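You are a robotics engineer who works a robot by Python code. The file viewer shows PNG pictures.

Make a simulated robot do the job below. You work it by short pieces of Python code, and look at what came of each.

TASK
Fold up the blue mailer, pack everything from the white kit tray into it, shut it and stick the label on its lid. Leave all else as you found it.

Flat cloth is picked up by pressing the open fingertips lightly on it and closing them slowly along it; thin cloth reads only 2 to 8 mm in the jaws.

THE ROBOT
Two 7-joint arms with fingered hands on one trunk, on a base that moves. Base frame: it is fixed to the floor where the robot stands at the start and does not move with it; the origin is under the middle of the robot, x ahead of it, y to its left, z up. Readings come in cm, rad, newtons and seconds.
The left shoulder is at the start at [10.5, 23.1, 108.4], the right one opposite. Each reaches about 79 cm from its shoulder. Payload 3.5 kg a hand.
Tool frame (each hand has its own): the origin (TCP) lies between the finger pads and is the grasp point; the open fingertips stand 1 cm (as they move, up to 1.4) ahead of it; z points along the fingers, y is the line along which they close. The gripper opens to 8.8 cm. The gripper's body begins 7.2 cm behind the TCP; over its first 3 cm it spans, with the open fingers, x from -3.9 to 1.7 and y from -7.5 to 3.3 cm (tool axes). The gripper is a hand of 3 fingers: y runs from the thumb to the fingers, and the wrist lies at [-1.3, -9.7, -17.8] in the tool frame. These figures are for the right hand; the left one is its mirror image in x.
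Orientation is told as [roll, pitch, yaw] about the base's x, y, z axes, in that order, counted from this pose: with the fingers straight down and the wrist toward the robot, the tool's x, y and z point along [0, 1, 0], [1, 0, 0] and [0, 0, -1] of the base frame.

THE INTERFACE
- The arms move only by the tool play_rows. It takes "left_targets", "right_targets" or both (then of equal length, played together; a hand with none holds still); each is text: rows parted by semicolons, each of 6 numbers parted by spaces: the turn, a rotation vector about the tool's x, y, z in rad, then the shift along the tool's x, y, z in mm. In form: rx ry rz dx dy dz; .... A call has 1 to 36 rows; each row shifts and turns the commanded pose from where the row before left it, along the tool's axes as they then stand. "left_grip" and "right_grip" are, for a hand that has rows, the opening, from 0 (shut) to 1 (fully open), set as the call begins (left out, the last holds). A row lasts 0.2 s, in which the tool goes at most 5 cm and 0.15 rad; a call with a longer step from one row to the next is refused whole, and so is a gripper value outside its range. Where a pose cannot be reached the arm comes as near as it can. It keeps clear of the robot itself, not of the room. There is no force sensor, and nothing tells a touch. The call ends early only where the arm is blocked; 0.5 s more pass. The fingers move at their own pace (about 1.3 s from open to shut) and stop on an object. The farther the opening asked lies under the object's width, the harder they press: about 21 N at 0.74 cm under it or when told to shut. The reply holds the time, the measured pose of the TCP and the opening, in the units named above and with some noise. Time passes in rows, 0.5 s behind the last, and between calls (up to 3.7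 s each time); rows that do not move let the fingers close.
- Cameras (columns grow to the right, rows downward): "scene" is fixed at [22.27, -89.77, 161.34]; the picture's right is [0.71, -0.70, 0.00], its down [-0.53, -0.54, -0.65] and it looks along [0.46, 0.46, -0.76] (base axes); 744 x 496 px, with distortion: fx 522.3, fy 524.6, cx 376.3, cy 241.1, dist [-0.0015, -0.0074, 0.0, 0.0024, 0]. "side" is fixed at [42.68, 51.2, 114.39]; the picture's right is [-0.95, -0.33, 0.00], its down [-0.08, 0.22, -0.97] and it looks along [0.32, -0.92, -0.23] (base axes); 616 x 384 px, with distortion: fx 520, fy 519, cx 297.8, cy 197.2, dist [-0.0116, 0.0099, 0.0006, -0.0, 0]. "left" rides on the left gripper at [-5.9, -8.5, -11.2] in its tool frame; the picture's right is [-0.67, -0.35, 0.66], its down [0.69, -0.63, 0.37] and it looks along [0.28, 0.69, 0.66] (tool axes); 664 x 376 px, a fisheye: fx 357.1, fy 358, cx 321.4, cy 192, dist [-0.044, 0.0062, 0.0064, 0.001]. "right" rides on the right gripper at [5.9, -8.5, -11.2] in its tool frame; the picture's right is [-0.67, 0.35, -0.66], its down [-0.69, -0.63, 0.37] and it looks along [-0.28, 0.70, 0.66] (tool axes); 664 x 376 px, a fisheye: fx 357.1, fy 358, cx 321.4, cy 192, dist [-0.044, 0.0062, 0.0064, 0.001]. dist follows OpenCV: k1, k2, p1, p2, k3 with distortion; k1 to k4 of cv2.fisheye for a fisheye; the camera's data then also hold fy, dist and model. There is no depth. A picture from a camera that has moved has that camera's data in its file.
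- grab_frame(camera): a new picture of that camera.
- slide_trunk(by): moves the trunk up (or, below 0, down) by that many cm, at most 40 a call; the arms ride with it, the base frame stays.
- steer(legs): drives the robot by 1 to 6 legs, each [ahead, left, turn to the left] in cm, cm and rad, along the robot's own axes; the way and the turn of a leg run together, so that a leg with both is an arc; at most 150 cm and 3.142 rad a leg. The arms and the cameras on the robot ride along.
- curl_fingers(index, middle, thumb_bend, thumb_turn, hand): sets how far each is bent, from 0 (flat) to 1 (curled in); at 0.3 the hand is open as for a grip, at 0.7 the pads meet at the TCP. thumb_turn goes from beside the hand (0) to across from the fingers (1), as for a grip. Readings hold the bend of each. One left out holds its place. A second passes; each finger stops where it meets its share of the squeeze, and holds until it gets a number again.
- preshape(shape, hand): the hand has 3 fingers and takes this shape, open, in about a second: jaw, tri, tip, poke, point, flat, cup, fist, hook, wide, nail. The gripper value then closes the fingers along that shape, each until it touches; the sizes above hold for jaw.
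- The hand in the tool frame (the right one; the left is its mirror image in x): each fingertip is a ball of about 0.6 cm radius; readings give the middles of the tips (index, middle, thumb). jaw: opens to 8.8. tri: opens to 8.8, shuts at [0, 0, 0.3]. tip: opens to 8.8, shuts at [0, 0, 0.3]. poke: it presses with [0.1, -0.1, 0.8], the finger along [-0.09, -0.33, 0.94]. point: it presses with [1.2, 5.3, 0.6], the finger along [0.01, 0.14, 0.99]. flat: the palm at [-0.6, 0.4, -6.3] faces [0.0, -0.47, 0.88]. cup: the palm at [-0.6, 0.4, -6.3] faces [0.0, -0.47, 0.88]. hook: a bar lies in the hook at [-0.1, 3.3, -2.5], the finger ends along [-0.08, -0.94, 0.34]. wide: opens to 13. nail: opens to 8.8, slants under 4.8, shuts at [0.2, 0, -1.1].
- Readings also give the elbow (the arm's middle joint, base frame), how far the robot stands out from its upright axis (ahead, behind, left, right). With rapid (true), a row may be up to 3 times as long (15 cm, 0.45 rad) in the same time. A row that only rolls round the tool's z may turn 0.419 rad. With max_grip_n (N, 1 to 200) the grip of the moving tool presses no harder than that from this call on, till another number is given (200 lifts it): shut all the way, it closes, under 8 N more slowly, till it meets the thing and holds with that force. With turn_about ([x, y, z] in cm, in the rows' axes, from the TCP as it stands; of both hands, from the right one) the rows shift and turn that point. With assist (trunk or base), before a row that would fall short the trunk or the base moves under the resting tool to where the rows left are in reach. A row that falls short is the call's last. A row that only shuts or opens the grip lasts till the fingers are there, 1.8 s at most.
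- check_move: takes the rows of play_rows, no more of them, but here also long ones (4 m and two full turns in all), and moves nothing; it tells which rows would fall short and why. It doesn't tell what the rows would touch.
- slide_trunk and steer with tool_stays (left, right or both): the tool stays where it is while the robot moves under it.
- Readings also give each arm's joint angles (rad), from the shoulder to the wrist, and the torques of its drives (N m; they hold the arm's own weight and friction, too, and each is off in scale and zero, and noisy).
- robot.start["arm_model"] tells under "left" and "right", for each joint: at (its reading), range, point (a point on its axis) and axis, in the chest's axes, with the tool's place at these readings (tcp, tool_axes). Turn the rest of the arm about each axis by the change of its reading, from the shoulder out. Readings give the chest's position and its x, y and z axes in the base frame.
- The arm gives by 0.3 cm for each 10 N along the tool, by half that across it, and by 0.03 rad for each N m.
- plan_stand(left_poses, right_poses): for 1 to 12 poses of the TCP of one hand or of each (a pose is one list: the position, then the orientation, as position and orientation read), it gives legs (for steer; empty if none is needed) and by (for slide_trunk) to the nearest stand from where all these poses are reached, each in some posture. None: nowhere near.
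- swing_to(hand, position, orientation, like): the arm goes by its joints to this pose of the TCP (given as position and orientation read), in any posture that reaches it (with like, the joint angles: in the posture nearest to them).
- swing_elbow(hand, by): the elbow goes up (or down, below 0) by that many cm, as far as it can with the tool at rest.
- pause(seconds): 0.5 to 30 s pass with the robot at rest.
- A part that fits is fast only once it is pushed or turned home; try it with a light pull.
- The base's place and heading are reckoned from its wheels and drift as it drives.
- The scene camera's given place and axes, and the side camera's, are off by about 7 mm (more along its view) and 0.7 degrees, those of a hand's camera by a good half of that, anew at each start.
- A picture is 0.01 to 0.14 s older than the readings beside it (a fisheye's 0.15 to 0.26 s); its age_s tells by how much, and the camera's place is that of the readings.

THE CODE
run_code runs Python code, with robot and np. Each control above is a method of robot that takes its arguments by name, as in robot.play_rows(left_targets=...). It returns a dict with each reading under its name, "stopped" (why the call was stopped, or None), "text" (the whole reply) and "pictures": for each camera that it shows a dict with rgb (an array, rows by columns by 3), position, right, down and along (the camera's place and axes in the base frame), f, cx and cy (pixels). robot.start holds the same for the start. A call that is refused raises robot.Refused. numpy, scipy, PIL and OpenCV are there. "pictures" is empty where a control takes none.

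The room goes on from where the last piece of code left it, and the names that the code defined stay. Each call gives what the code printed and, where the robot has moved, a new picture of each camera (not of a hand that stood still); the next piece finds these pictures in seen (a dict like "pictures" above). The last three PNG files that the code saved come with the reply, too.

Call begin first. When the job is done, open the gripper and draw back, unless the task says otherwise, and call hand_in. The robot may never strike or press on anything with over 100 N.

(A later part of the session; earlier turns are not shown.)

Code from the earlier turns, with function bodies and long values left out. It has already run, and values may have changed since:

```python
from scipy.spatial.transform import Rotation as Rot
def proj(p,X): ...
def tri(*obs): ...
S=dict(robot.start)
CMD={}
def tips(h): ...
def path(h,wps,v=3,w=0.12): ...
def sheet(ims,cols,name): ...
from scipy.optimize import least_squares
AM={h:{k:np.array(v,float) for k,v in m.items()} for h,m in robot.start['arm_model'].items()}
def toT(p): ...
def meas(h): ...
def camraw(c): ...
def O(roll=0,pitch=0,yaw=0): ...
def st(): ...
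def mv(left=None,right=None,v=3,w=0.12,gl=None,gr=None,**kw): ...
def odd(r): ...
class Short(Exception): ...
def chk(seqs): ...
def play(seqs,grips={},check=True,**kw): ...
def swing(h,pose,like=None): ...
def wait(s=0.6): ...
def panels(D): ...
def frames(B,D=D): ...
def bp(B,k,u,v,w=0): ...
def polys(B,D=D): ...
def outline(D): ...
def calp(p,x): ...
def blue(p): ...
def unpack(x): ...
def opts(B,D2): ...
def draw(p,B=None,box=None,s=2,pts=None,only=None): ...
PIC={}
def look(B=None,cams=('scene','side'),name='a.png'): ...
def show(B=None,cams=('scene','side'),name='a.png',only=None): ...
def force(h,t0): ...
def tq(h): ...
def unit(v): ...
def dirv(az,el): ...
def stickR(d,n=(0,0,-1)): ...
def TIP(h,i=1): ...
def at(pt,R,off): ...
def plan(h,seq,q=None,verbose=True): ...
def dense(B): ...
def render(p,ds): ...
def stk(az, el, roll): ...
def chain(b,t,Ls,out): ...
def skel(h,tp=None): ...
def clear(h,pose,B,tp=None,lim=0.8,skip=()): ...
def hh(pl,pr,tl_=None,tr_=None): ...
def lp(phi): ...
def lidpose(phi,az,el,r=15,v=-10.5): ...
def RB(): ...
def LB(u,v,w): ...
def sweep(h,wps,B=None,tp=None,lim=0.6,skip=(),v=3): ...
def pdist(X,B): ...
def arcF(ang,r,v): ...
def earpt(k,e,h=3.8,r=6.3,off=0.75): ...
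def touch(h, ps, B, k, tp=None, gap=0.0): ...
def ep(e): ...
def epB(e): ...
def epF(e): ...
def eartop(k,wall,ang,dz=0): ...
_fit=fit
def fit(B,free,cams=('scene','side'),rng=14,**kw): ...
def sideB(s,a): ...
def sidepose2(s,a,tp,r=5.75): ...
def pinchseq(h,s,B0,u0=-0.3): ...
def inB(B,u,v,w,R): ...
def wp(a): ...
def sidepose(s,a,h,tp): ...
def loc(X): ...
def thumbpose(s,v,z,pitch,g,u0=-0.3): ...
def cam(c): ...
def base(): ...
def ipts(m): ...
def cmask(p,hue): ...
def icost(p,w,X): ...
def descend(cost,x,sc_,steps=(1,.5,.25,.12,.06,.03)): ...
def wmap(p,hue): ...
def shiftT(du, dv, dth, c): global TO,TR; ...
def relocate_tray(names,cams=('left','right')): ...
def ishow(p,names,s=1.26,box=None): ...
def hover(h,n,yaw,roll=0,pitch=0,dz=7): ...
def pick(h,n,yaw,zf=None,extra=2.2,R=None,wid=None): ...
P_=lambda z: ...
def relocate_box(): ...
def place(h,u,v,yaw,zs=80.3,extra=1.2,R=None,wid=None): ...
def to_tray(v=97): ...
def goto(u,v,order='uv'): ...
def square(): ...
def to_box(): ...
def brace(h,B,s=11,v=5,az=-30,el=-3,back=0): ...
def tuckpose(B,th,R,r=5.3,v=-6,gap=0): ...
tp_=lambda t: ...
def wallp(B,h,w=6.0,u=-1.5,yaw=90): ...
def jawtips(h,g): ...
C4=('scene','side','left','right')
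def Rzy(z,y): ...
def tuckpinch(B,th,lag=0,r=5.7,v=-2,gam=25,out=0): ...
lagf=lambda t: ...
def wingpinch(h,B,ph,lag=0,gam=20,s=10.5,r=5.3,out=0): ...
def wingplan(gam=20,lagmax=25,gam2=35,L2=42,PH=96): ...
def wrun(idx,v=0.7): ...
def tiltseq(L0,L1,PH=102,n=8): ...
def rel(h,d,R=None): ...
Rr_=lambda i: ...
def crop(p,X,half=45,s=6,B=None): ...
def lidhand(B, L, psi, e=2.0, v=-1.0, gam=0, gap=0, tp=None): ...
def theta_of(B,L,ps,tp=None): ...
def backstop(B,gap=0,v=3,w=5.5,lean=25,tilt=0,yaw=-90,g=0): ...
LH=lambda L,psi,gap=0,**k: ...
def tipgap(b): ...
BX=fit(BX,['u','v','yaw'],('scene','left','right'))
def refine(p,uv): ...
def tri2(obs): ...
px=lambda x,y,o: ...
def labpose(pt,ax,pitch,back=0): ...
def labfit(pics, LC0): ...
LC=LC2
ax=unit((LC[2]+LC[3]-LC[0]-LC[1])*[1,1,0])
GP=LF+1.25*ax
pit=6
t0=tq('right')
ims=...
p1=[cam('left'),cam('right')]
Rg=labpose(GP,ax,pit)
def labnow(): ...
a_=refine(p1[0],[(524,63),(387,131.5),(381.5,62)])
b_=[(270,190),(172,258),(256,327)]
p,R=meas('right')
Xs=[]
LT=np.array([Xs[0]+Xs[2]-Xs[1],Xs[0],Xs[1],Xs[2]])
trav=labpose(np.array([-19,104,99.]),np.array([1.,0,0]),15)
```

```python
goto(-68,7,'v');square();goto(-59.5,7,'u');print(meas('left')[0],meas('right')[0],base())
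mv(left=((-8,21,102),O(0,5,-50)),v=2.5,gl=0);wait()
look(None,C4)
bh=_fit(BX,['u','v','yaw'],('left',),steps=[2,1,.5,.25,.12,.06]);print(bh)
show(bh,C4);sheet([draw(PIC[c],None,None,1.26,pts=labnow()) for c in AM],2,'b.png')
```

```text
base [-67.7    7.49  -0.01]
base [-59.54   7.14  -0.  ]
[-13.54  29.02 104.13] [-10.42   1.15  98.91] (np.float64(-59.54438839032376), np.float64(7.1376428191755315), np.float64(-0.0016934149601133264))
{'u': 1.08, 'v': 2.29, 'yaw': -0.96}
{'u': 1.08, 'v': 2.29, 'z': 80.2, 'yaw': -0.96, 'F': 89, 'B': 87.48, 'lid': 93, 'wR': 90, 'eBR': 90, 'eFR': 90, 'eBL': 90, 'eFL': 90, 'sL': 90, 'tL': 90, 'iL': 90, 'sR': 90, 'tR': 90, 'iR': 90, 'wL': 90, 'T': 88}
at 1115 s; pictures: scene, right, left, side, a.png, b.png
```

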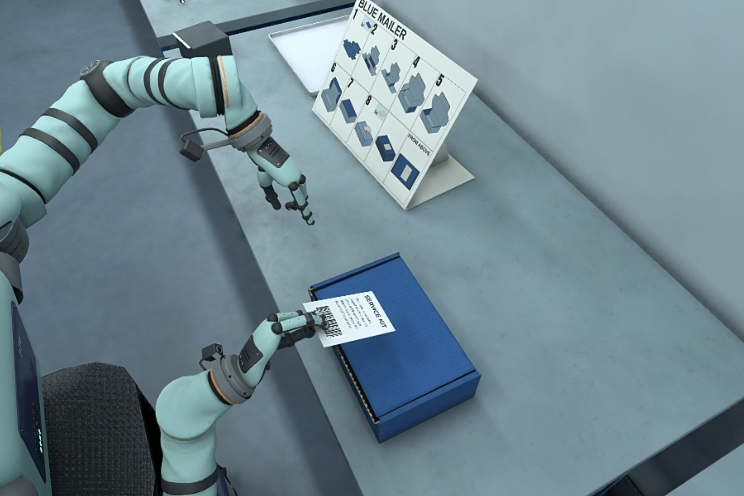

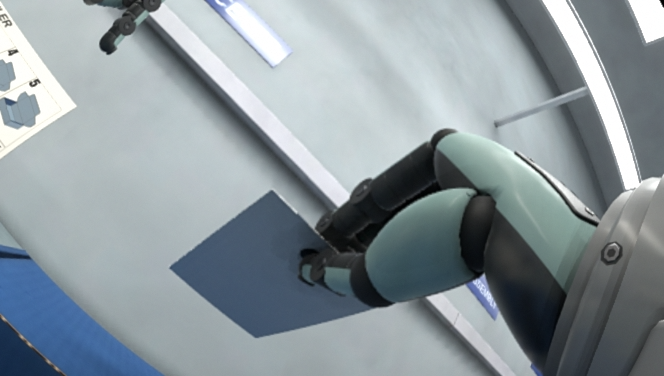

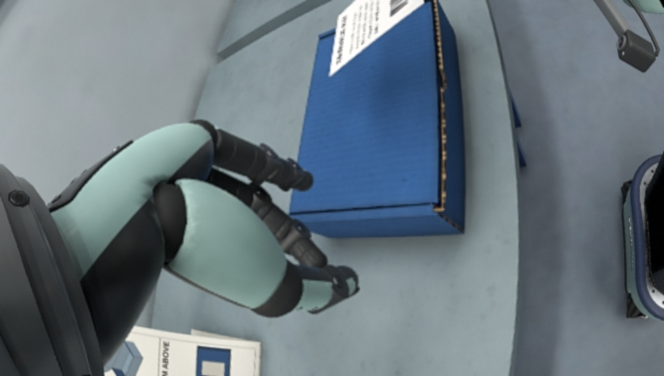

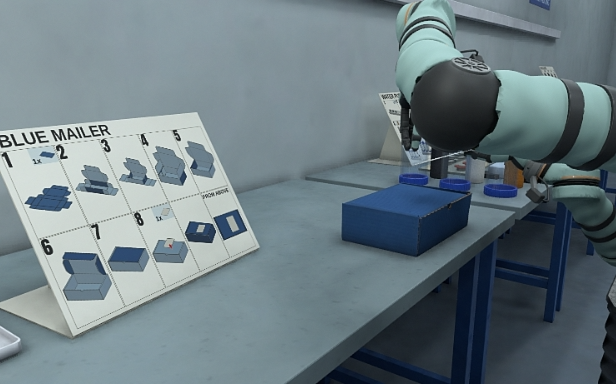

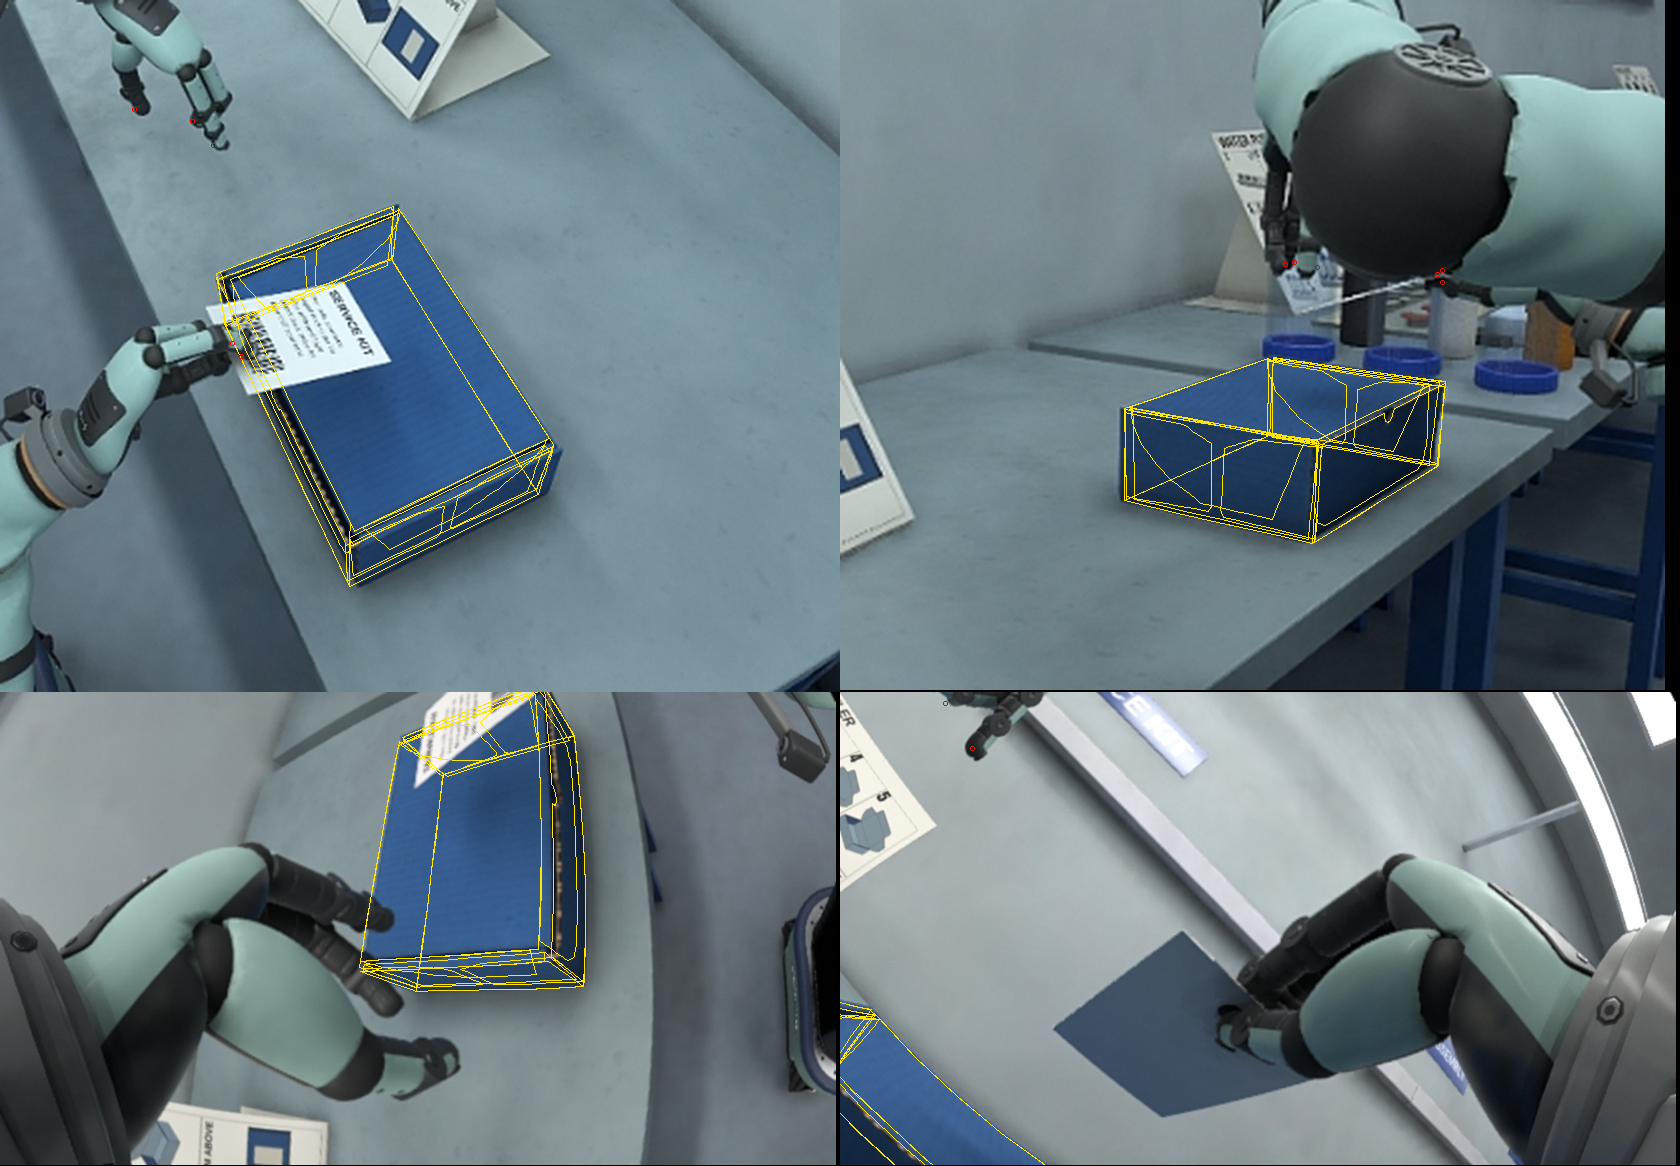

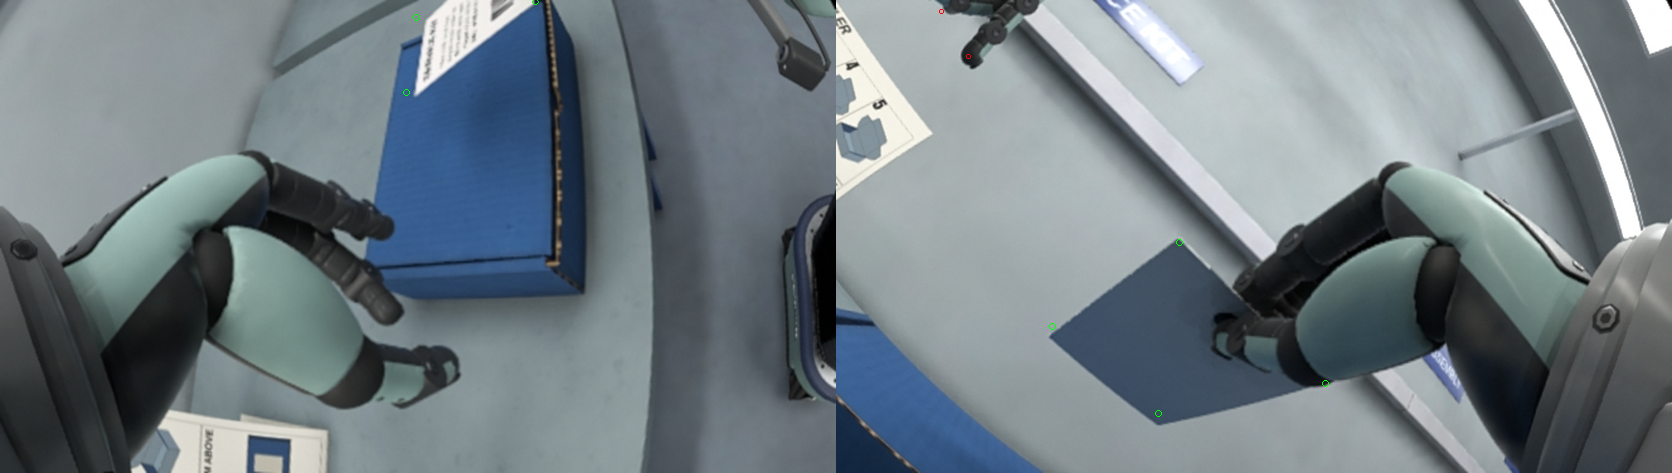

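```python
shiftT(bh['u']-BX['u'],bh['v']-BX['v'],np.radians(bh['yaw']-BX['yaw']),(BX['u'],BX['v']))
play({'left':[CMD['left']]},{'left':0});wait();print(S['left_fingertips'])
def fitlab(LT0,pr,extra=()):
    p,R=meas('right');c0=proj(pr,p+LT0@R.T);cc=refine(pr,ROUGH)
    base_=np.array([[-3.79,0,-1.25],[3.79,0,-1.25],[3.79,0,10.2],[-3.79,0,10.2]])
    mk=lambda x:base_@Rot.from_rotvec(x[:3]).as_matrix().T+[x[3],x[4],x[5]+0.3]
    def res(x):
        X=p+mk(x)@R.T;r=[(proj(pr,X[1:])-cc).ravel(),[x[4]/0.1,x[2]/0.03]]
        for pc,i,uv in extra: r.append((proj(pc,X[[i]])[0]-uv)*0.5)
        return np.concatenate(r)
    o=least_squares(res,np.zeros(6));print('rot',np.degrees(o.x[:3]).round(1),'t',o.x[3:].round(2),'res',o.fun.round(1));return mk(o.x)
ROUGH=[(272,190),(170,267),(256,337)]
pr=cam('right');pl=cam('left');LT=fitlab(LT,pr,[(pl,2,refine(pl,[(330,76)])[0])]);print(LT.round(2))
def laypose(slope,ufar=6.3,dz=0,vv=0):
    a=unit(LT[2]+LT[3]-LT[0]-LT[1]);l=unit(LT[1]+LT[2]-LT[0]-LT[3]);Lt=np.c_[a,l,np.cross(a,l)];s=np.radians(slope)
    Lw=RB()@np.c_[[np.cos(s),0,-np.sin(s)],[0,1,0],[np.sin(s),0,np.cos(s)]];R=Rot.from_matrix(Lw@Lt.T).as_matrix()
    return at(LB(ufar,vv,7.87+dz),R,(LT[2]+LT[3])/2)
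for sl in(16,20,23,26):
    ps=laypose(sl);print(sl,loc(ps[0]).round(1),clear('right',ps,BX,lim=3),'|',clear('right',ps,BX,jawtips('right',.1),lim=3)[:40],chk({'right':path('right',[ps,(ps[0]+[-5,0,.5],ps[1])])})[1][:60])
sheet([draw(p,None,None,1.26,pts=labnow()) for p in(pl,pr)],2,'b.png')
```

```text
[[-0.46, 0.47, 0.37], [0.89, 0.2, 0.33], [0.01, -0.17, 0.19]]
rot [ 4.3 -0.8  0.4] t [ 0.08  0.02 -0.2 ] res [-0.   0.1 -0.3 -0.2  0.2  0.1  0.2  0.2  0.  -0.4]
[[-3.69  0.09 -1.2 ]
 [ 3.89  0.14 -1.1 ]
 [ 3.74 -0.71 10.32]
 [-3.84 -0.76 10.22]]
16 [-3.6 -0.1 10.7] thumb-F 1.0, thumb-T 1.1, thumb-lid 1.1, thumbtip-lid 1.8, indextip-lid 2.5, middletip-lid 2.7, index-lid 2.9 | thumb-T 0.6, thumb-lid 0.6, thumb-F 0.7, every row is in reach
right fingertips at the last pose, as 
20 [-3.4 -0.1 11.4] thumb-F 2.0, thumb-T 2.1, thumb-lid 2.1, thumbtip-lid 2.4 | thumb-lid 1.6, thumb-T 1.6, thumb-F 1.6, every row is in reach
right fingertips at the last pose, as 
23 [-3.2 -0.1 11.9] thumb-F 2.7, thumb-T 2.8, thumb-lid 2.8, thumbtip-lid 2.9 | thumb-lid 2.2, thumb-T 2.3, thumbtip-lid every row is in reach
right fingertips at the last pose, as 
26 [-3.  -0.1 12.4]  | thumb-lid 2.8, thumbtip-lid 2.8 every row is in reach
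right fingertips at the last pose, as
at 1119 s; pictures: scene, left, side, b.png
```

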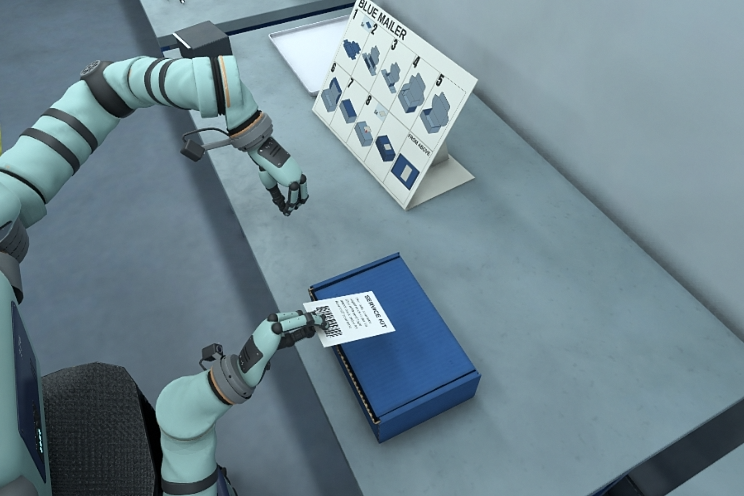

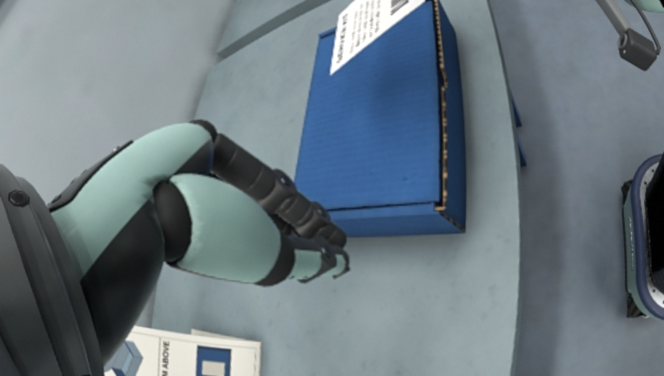

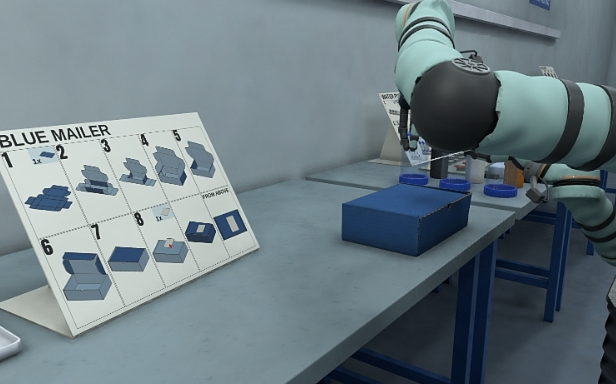

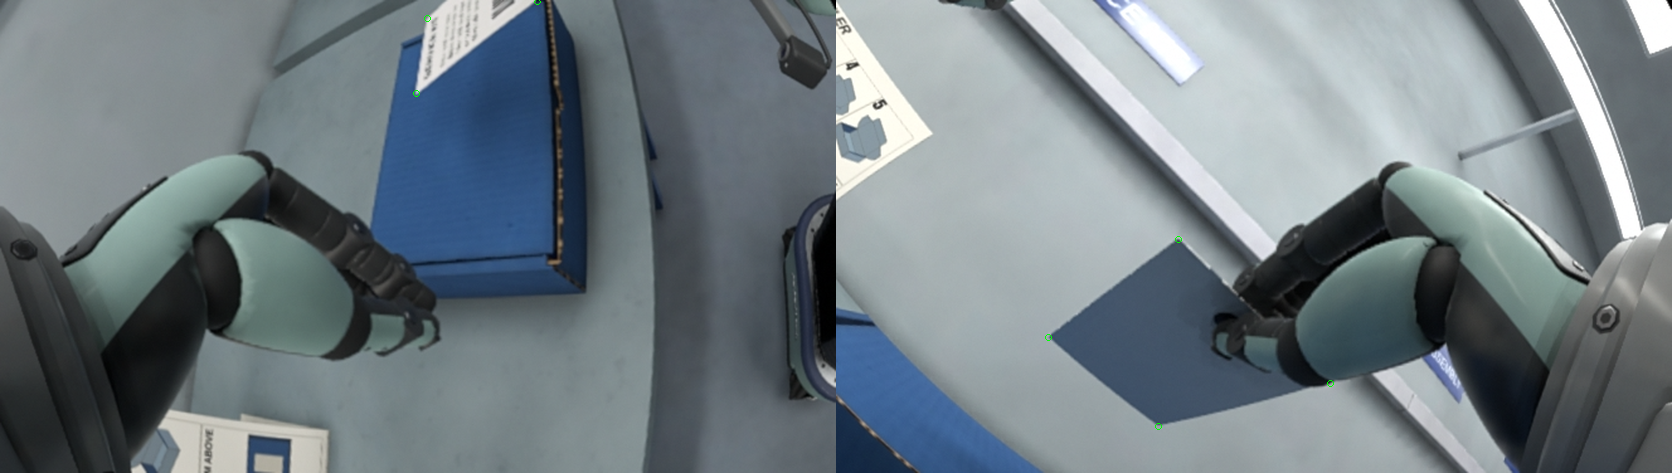

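```python
mv(right=[laypose(20,dz=4),laypose(20,dz=1.0)],v=1);wait()
look(None,C4);print(loc(labnow()).round(2))
TG=np.array([LB(0.3+a*5.72,b_*3.8,7.8) for a,b_ in((-1,-1),(-1,1),(1,1),(1,-1))])
sheet([draw(PIC['scene'],None,(290,240,500,450),4,pts=np.r_[labnow(),TG]),draw(PIC['left'],None,(270,0,480,210),4,pts=np.r_[labnow(),TG]),draw(PIC['side'],None,(330,150,540,270),4,pts=labnow()),draw(PIC['right'],None,None,1.26,pts=labnow())],2,'b.png')
```

```text
[[-4.55 -3.84 12.83]
 [-4.57  3.74 12.83]
 [ 6.19  3.77  8.91]
 [ 6.21 -3.81  8.92]]
at 1123 s; pictures: scene, right, side, a.png, b.png
```

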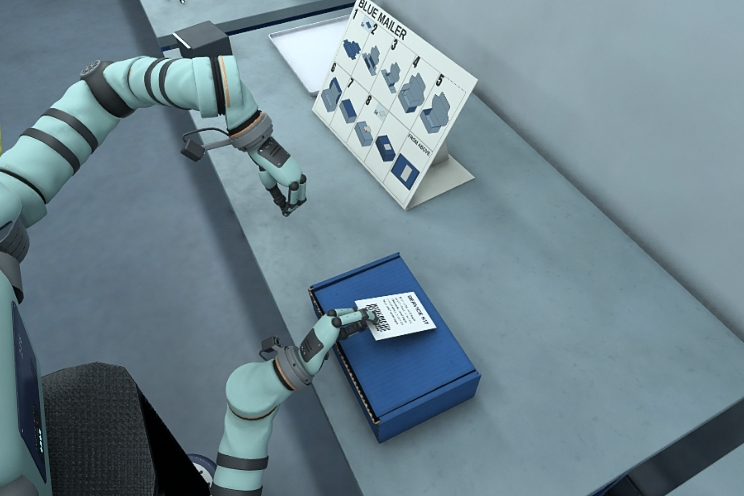

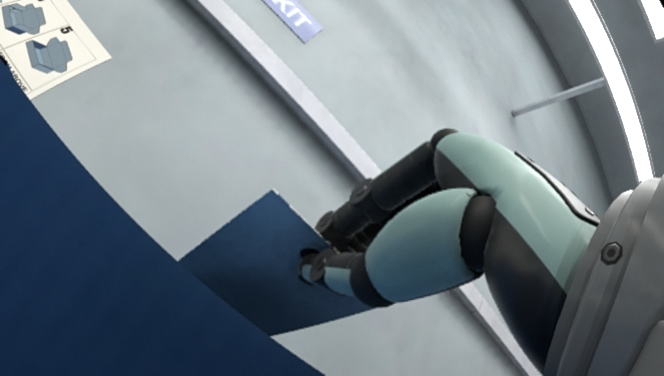

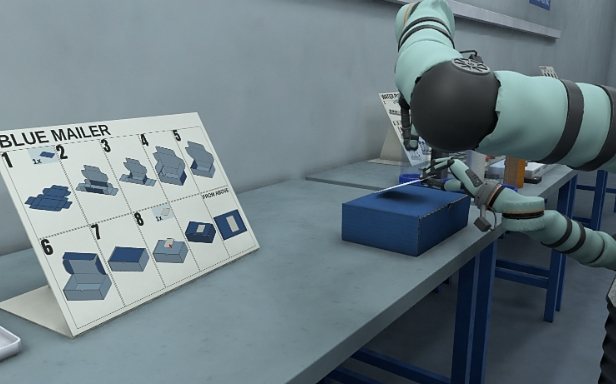

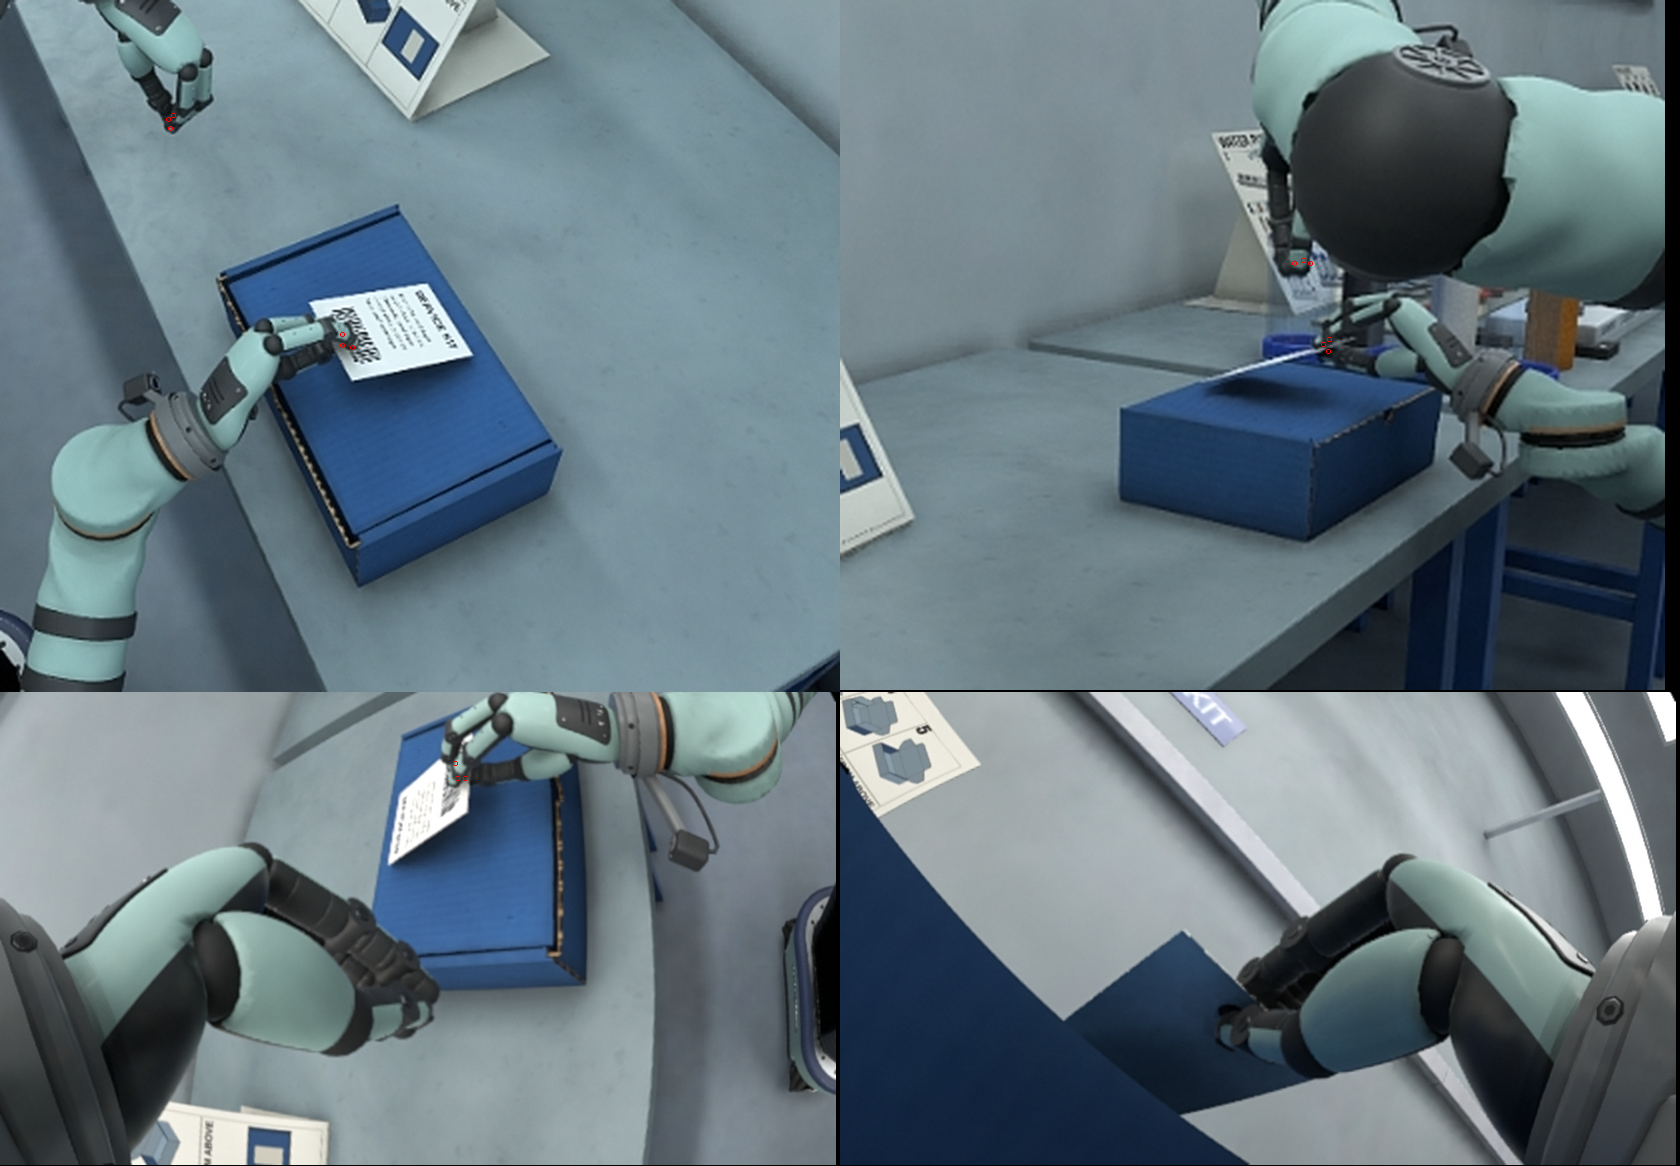

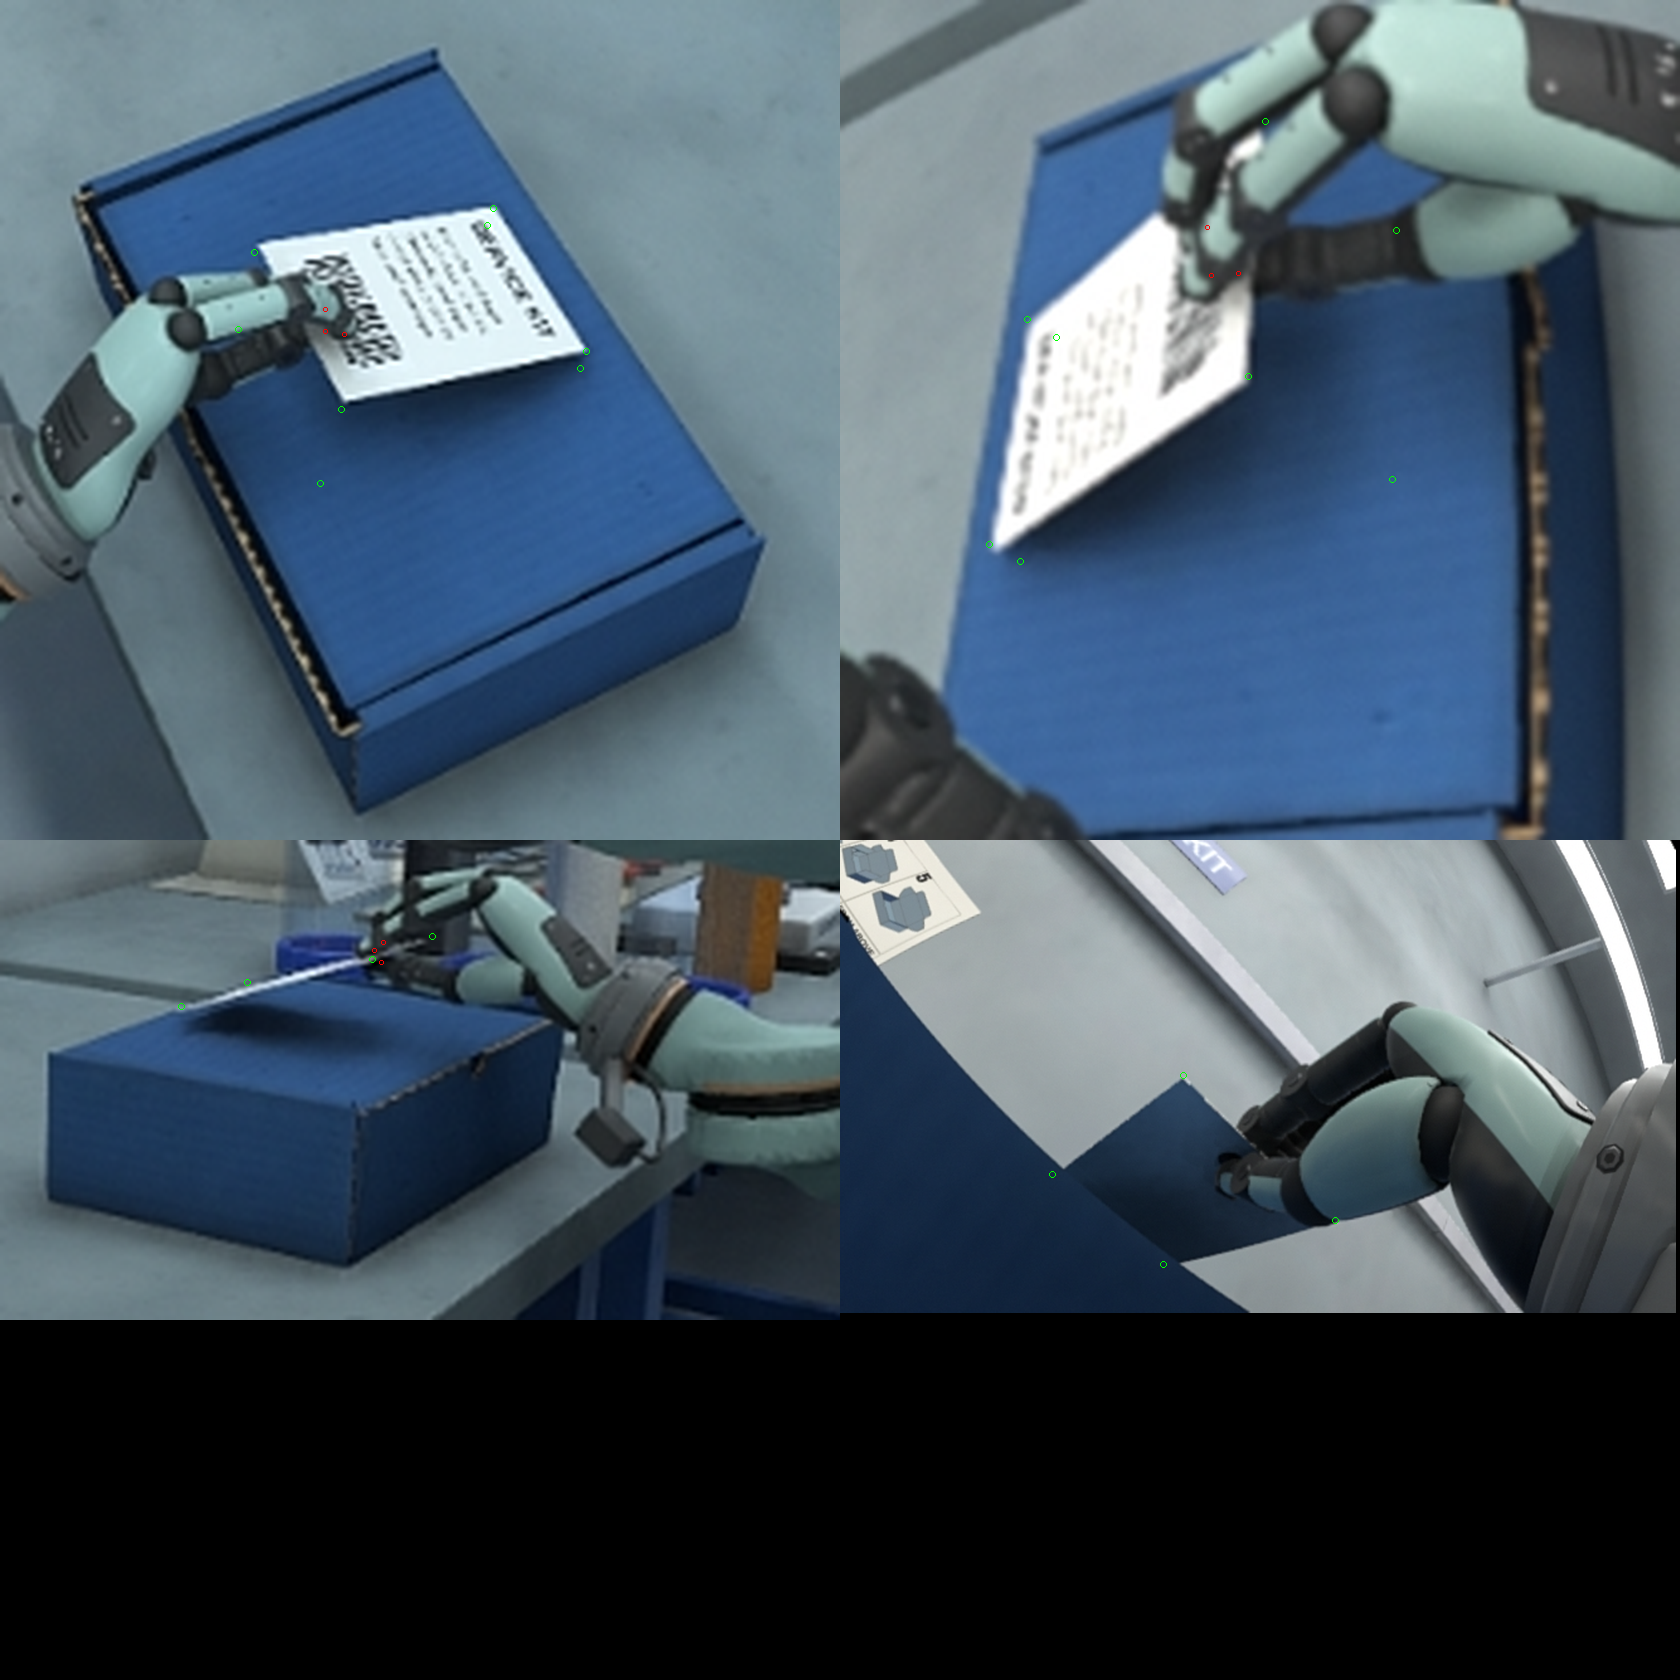

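```python
mv(right=laypose(20,ufar=6.4,dz=-0.25),v=0.3);wait(0.5)
vw=lambda:[draw(cam('scene'),None,(290,240,500,400),2.6,pts=TG),draw(cam('side'),None,(330,140,540,300),2.6),draw(cam('left'),None,(270,0,480,160),2.6,pts=TG)]
ims=vw()
play({'right':[CMD['right']]},{'right':0.09},max_grip_n=200);wait(0.5);print(S['right_fingertips'])
ims+=vw()
p_=CMD['right'];mv(right=(p_[0]+RB()@[-3.5,0,0],p_[1]),v=1.2);wait(1)
ims+=vw();sheet(ims,3,'b.png')
```

```text
[[0.53, 0.88, 0.43], [-0.91, 1.01, 0.35], [0.0, -1.07, 0.27]]
at 1128 s; pictures: scene, right, side, b.png
```

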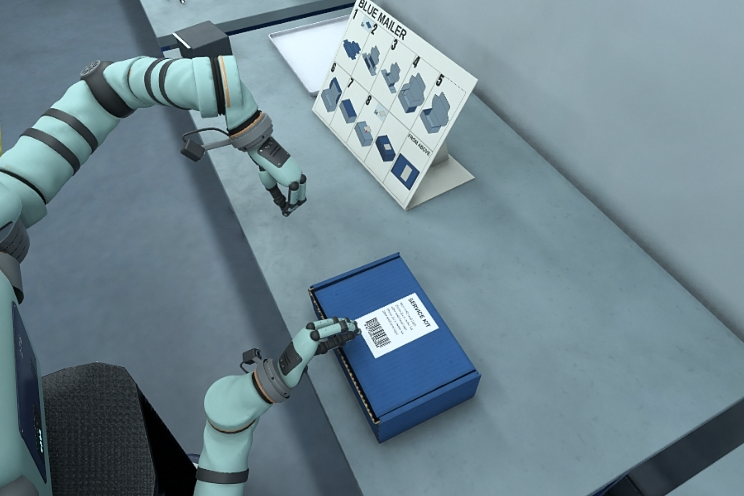

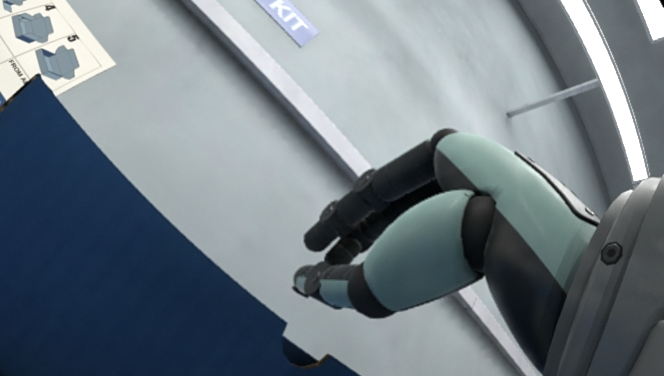

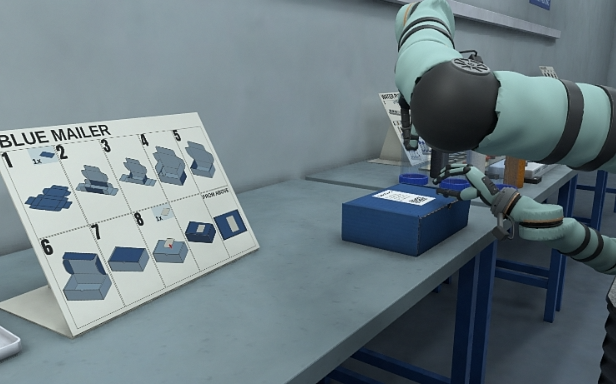

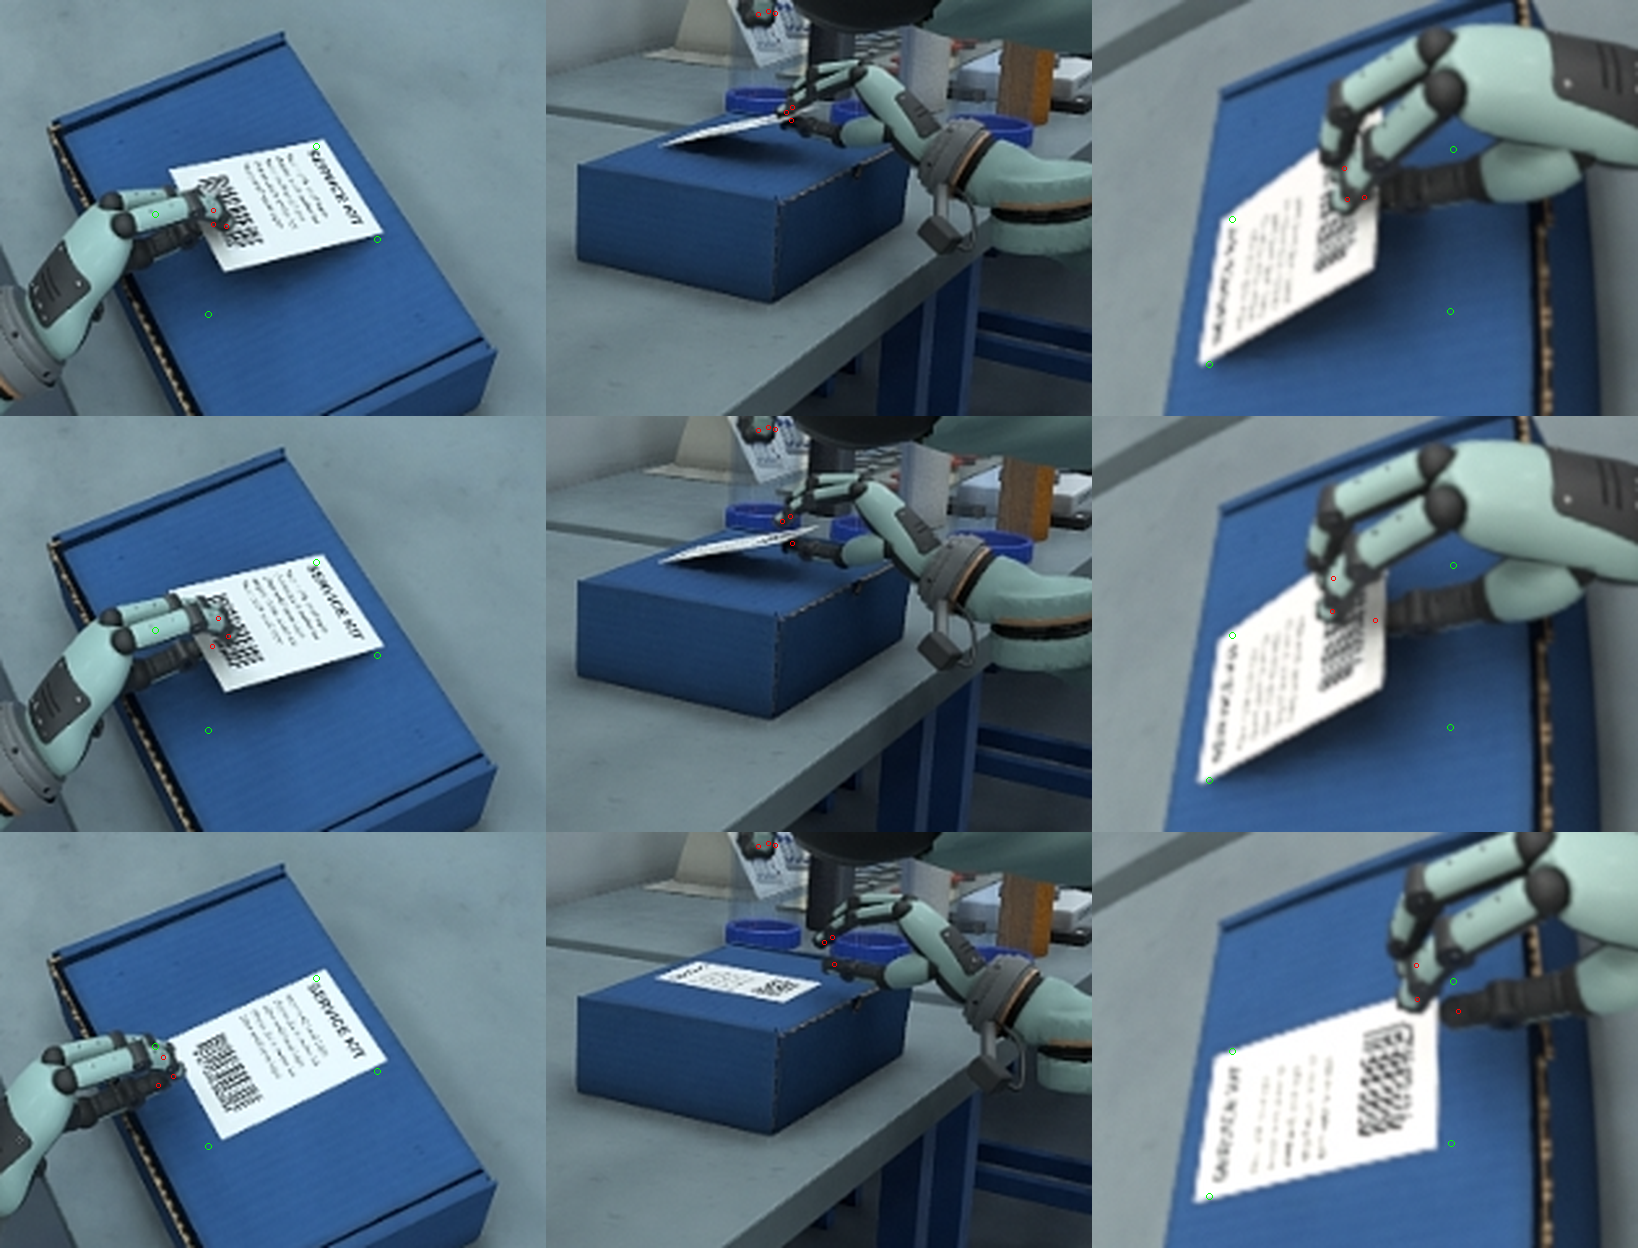

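```python
p_=CMD['right']
mv(right=[(p_[0]+[-3,-2,6],p_[1]),((-12,-10,102),O(10,-35,25)),((-10,-18,101),O(5,5,45))],v=2.5)
play({'left':[CMD['left']]},{'left':0.03});wait(0.5)
Rp_=RB()@O(0,0,-40);tpL=np.array(S['left_fingertips']);print(tpL)
def presspose(u,v,w): return at(LB(u,v,w+0.6),Rp_,tpL.mean(0))
def press(u,v,F=11):
    mv(left=presspose(u,v,9.2),v=1.5);mv(left=presspose(u,v,8.3),v=.5);wait(0.5);t0=tq('left');e0=(meas('left')[0]-CMD['left'][0])[2]
    for w in np.arange(8.0,6.9,-0.15):
        mv(left=presspose(u,v,w),v=.3);f=force('left',t0);e=(meas('left')[0]-CMD['left'][0])[2]-e0
        if f[2]>F or e>0.55: break
    wait(1);print((u,v),'w',round(w,2),'F',force('left',t0).round(1),'err',round(e,2),loc(tips('left'))[:,2].round(2))
    mv(left=presspose(u,v,9.2),v=.6)
mv(left=presspose(0.9,0,13),v=2.5)
press(0.9,0)
mv(left=presspose(0.9,0,11),v=1);look(None,C4)
```

```text
Traceback (most recent call last):
  File "code140", line 2, in <module>
    mv(right=[(p_[0]+[-3,-2,6],p_[1]),((-12,-10,102),O(10,-35,25)),((-10,-18,101),O(5,5,45))],v=2.5)
    ~~^^^^^^^^^^^^^^^^^^^^^^^^^^^^^^^^^^^^^^^^^^^^^^^^^^^^^^^^^^^^^^^^^^^^^^^^^^^^^^^^^^^^^^^^^^^^^^
  File "code8", line 26, in mv
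    return play(seqs,{'left':gl,'right':gr},**kw)
  File "code10", line 20, in play
    if not ok: raise Short('check: '+t[:900])
               ^^^^^^^^^^^^^^^^^^^^^^^^^^^^^^
Short: check: right hand would fall short: row 6, 7, 8, 9, 10, 11, 12, 13, 14, 15, 16, 17, 18 (row 6: joint 4 at its end (1 is at the shoulder); short by 0.7 cm and 0.052 rad; another posture of the arm reaches the last pose; with assist the robot looks for a place from which the rows are in reach)
right fingertips at the last pose, as now bent (base frame): [[35.6, -74.8, 100.6], [36.3, -76.1, 100.5], [34.1, -76.0, 100.8]]
at 1128 s; pictures: scene, side
```

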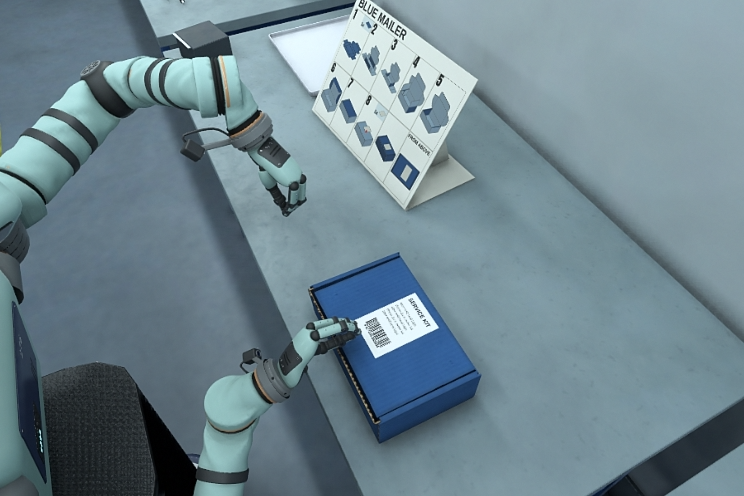

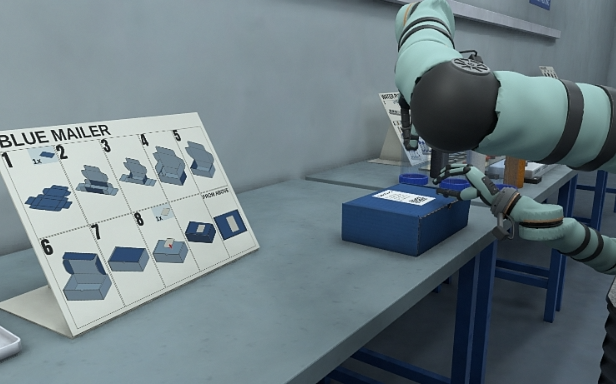

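```python
p_=CMD['right']
wp_=[(p_[0]+[0,-1,7],p_[1]),((-2,-8,104),O(10,-40,20)),((-2,-18,101),O(5,5,45))]
print(sweep('right',wp_,lim=2));plan('right',path('right',wp_))
mv(right=wp_,v=2.5);print(toT(S['right_elbow']))
play({'left':[CMD['left']]},{'left':0.03});wait(0.5)
Rp_=RB()@O(0,0,-40);tpL=np.array(S['left_fingertips']);print(tpL)
def presspose(u,v,w): return at(LB(u,v,w+0.6),Rp_,tpL.mean(0))
def press(u,v,F=11):
    mv(left=presspose(u,v,9.2),v=1.5);mv(left=presspose(u,v,8.3),v=.5);wait(0.5);t0=tq('left');e0=(meas('left')[0]-CMD['left'][0])[2]
    for w in np.arange(8.0,6.9,-0.15):
        mv(left=presspose(u,v,w),v=.3);f=force('left',t0);e=(meas('left')[0]-CMD['left'][0])[2]-e0
        if f[2]>F or e>0.55: break
    wait(1);print((u,v),'w',round(w,2),'F',force('left',t0).round(1),'err',round(e,2),loc(tips('left'))[:,2].round(2))
    mv(left=presspose(u,v,9.2),v=.6)
mv(left=presspose(0.9,0,13),v=2.5)
press(0.9,0)
mv(left=presspose(0.9,0,11),v=1);look(None,C4)
```

```text
[]
right ok margin 0.15 lowest elbow/wrist 77.0 [ 1.27  1.06 -0.31  1.57  2.2  -2.05  0.62]
[-26.71 -37.94 103.98]
[[-0.53  0.63  0.34]
 [ 0.9   0.85  0.34]
 [-0.09 -0.78  0.18]]
(0.9, 0) w 7.4 F [ 2.8 -1.6 11.4] err 0.43 [8.37 8.32 8.51]
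at 1146 s; pictures: scene, right, left, side, a.png
```

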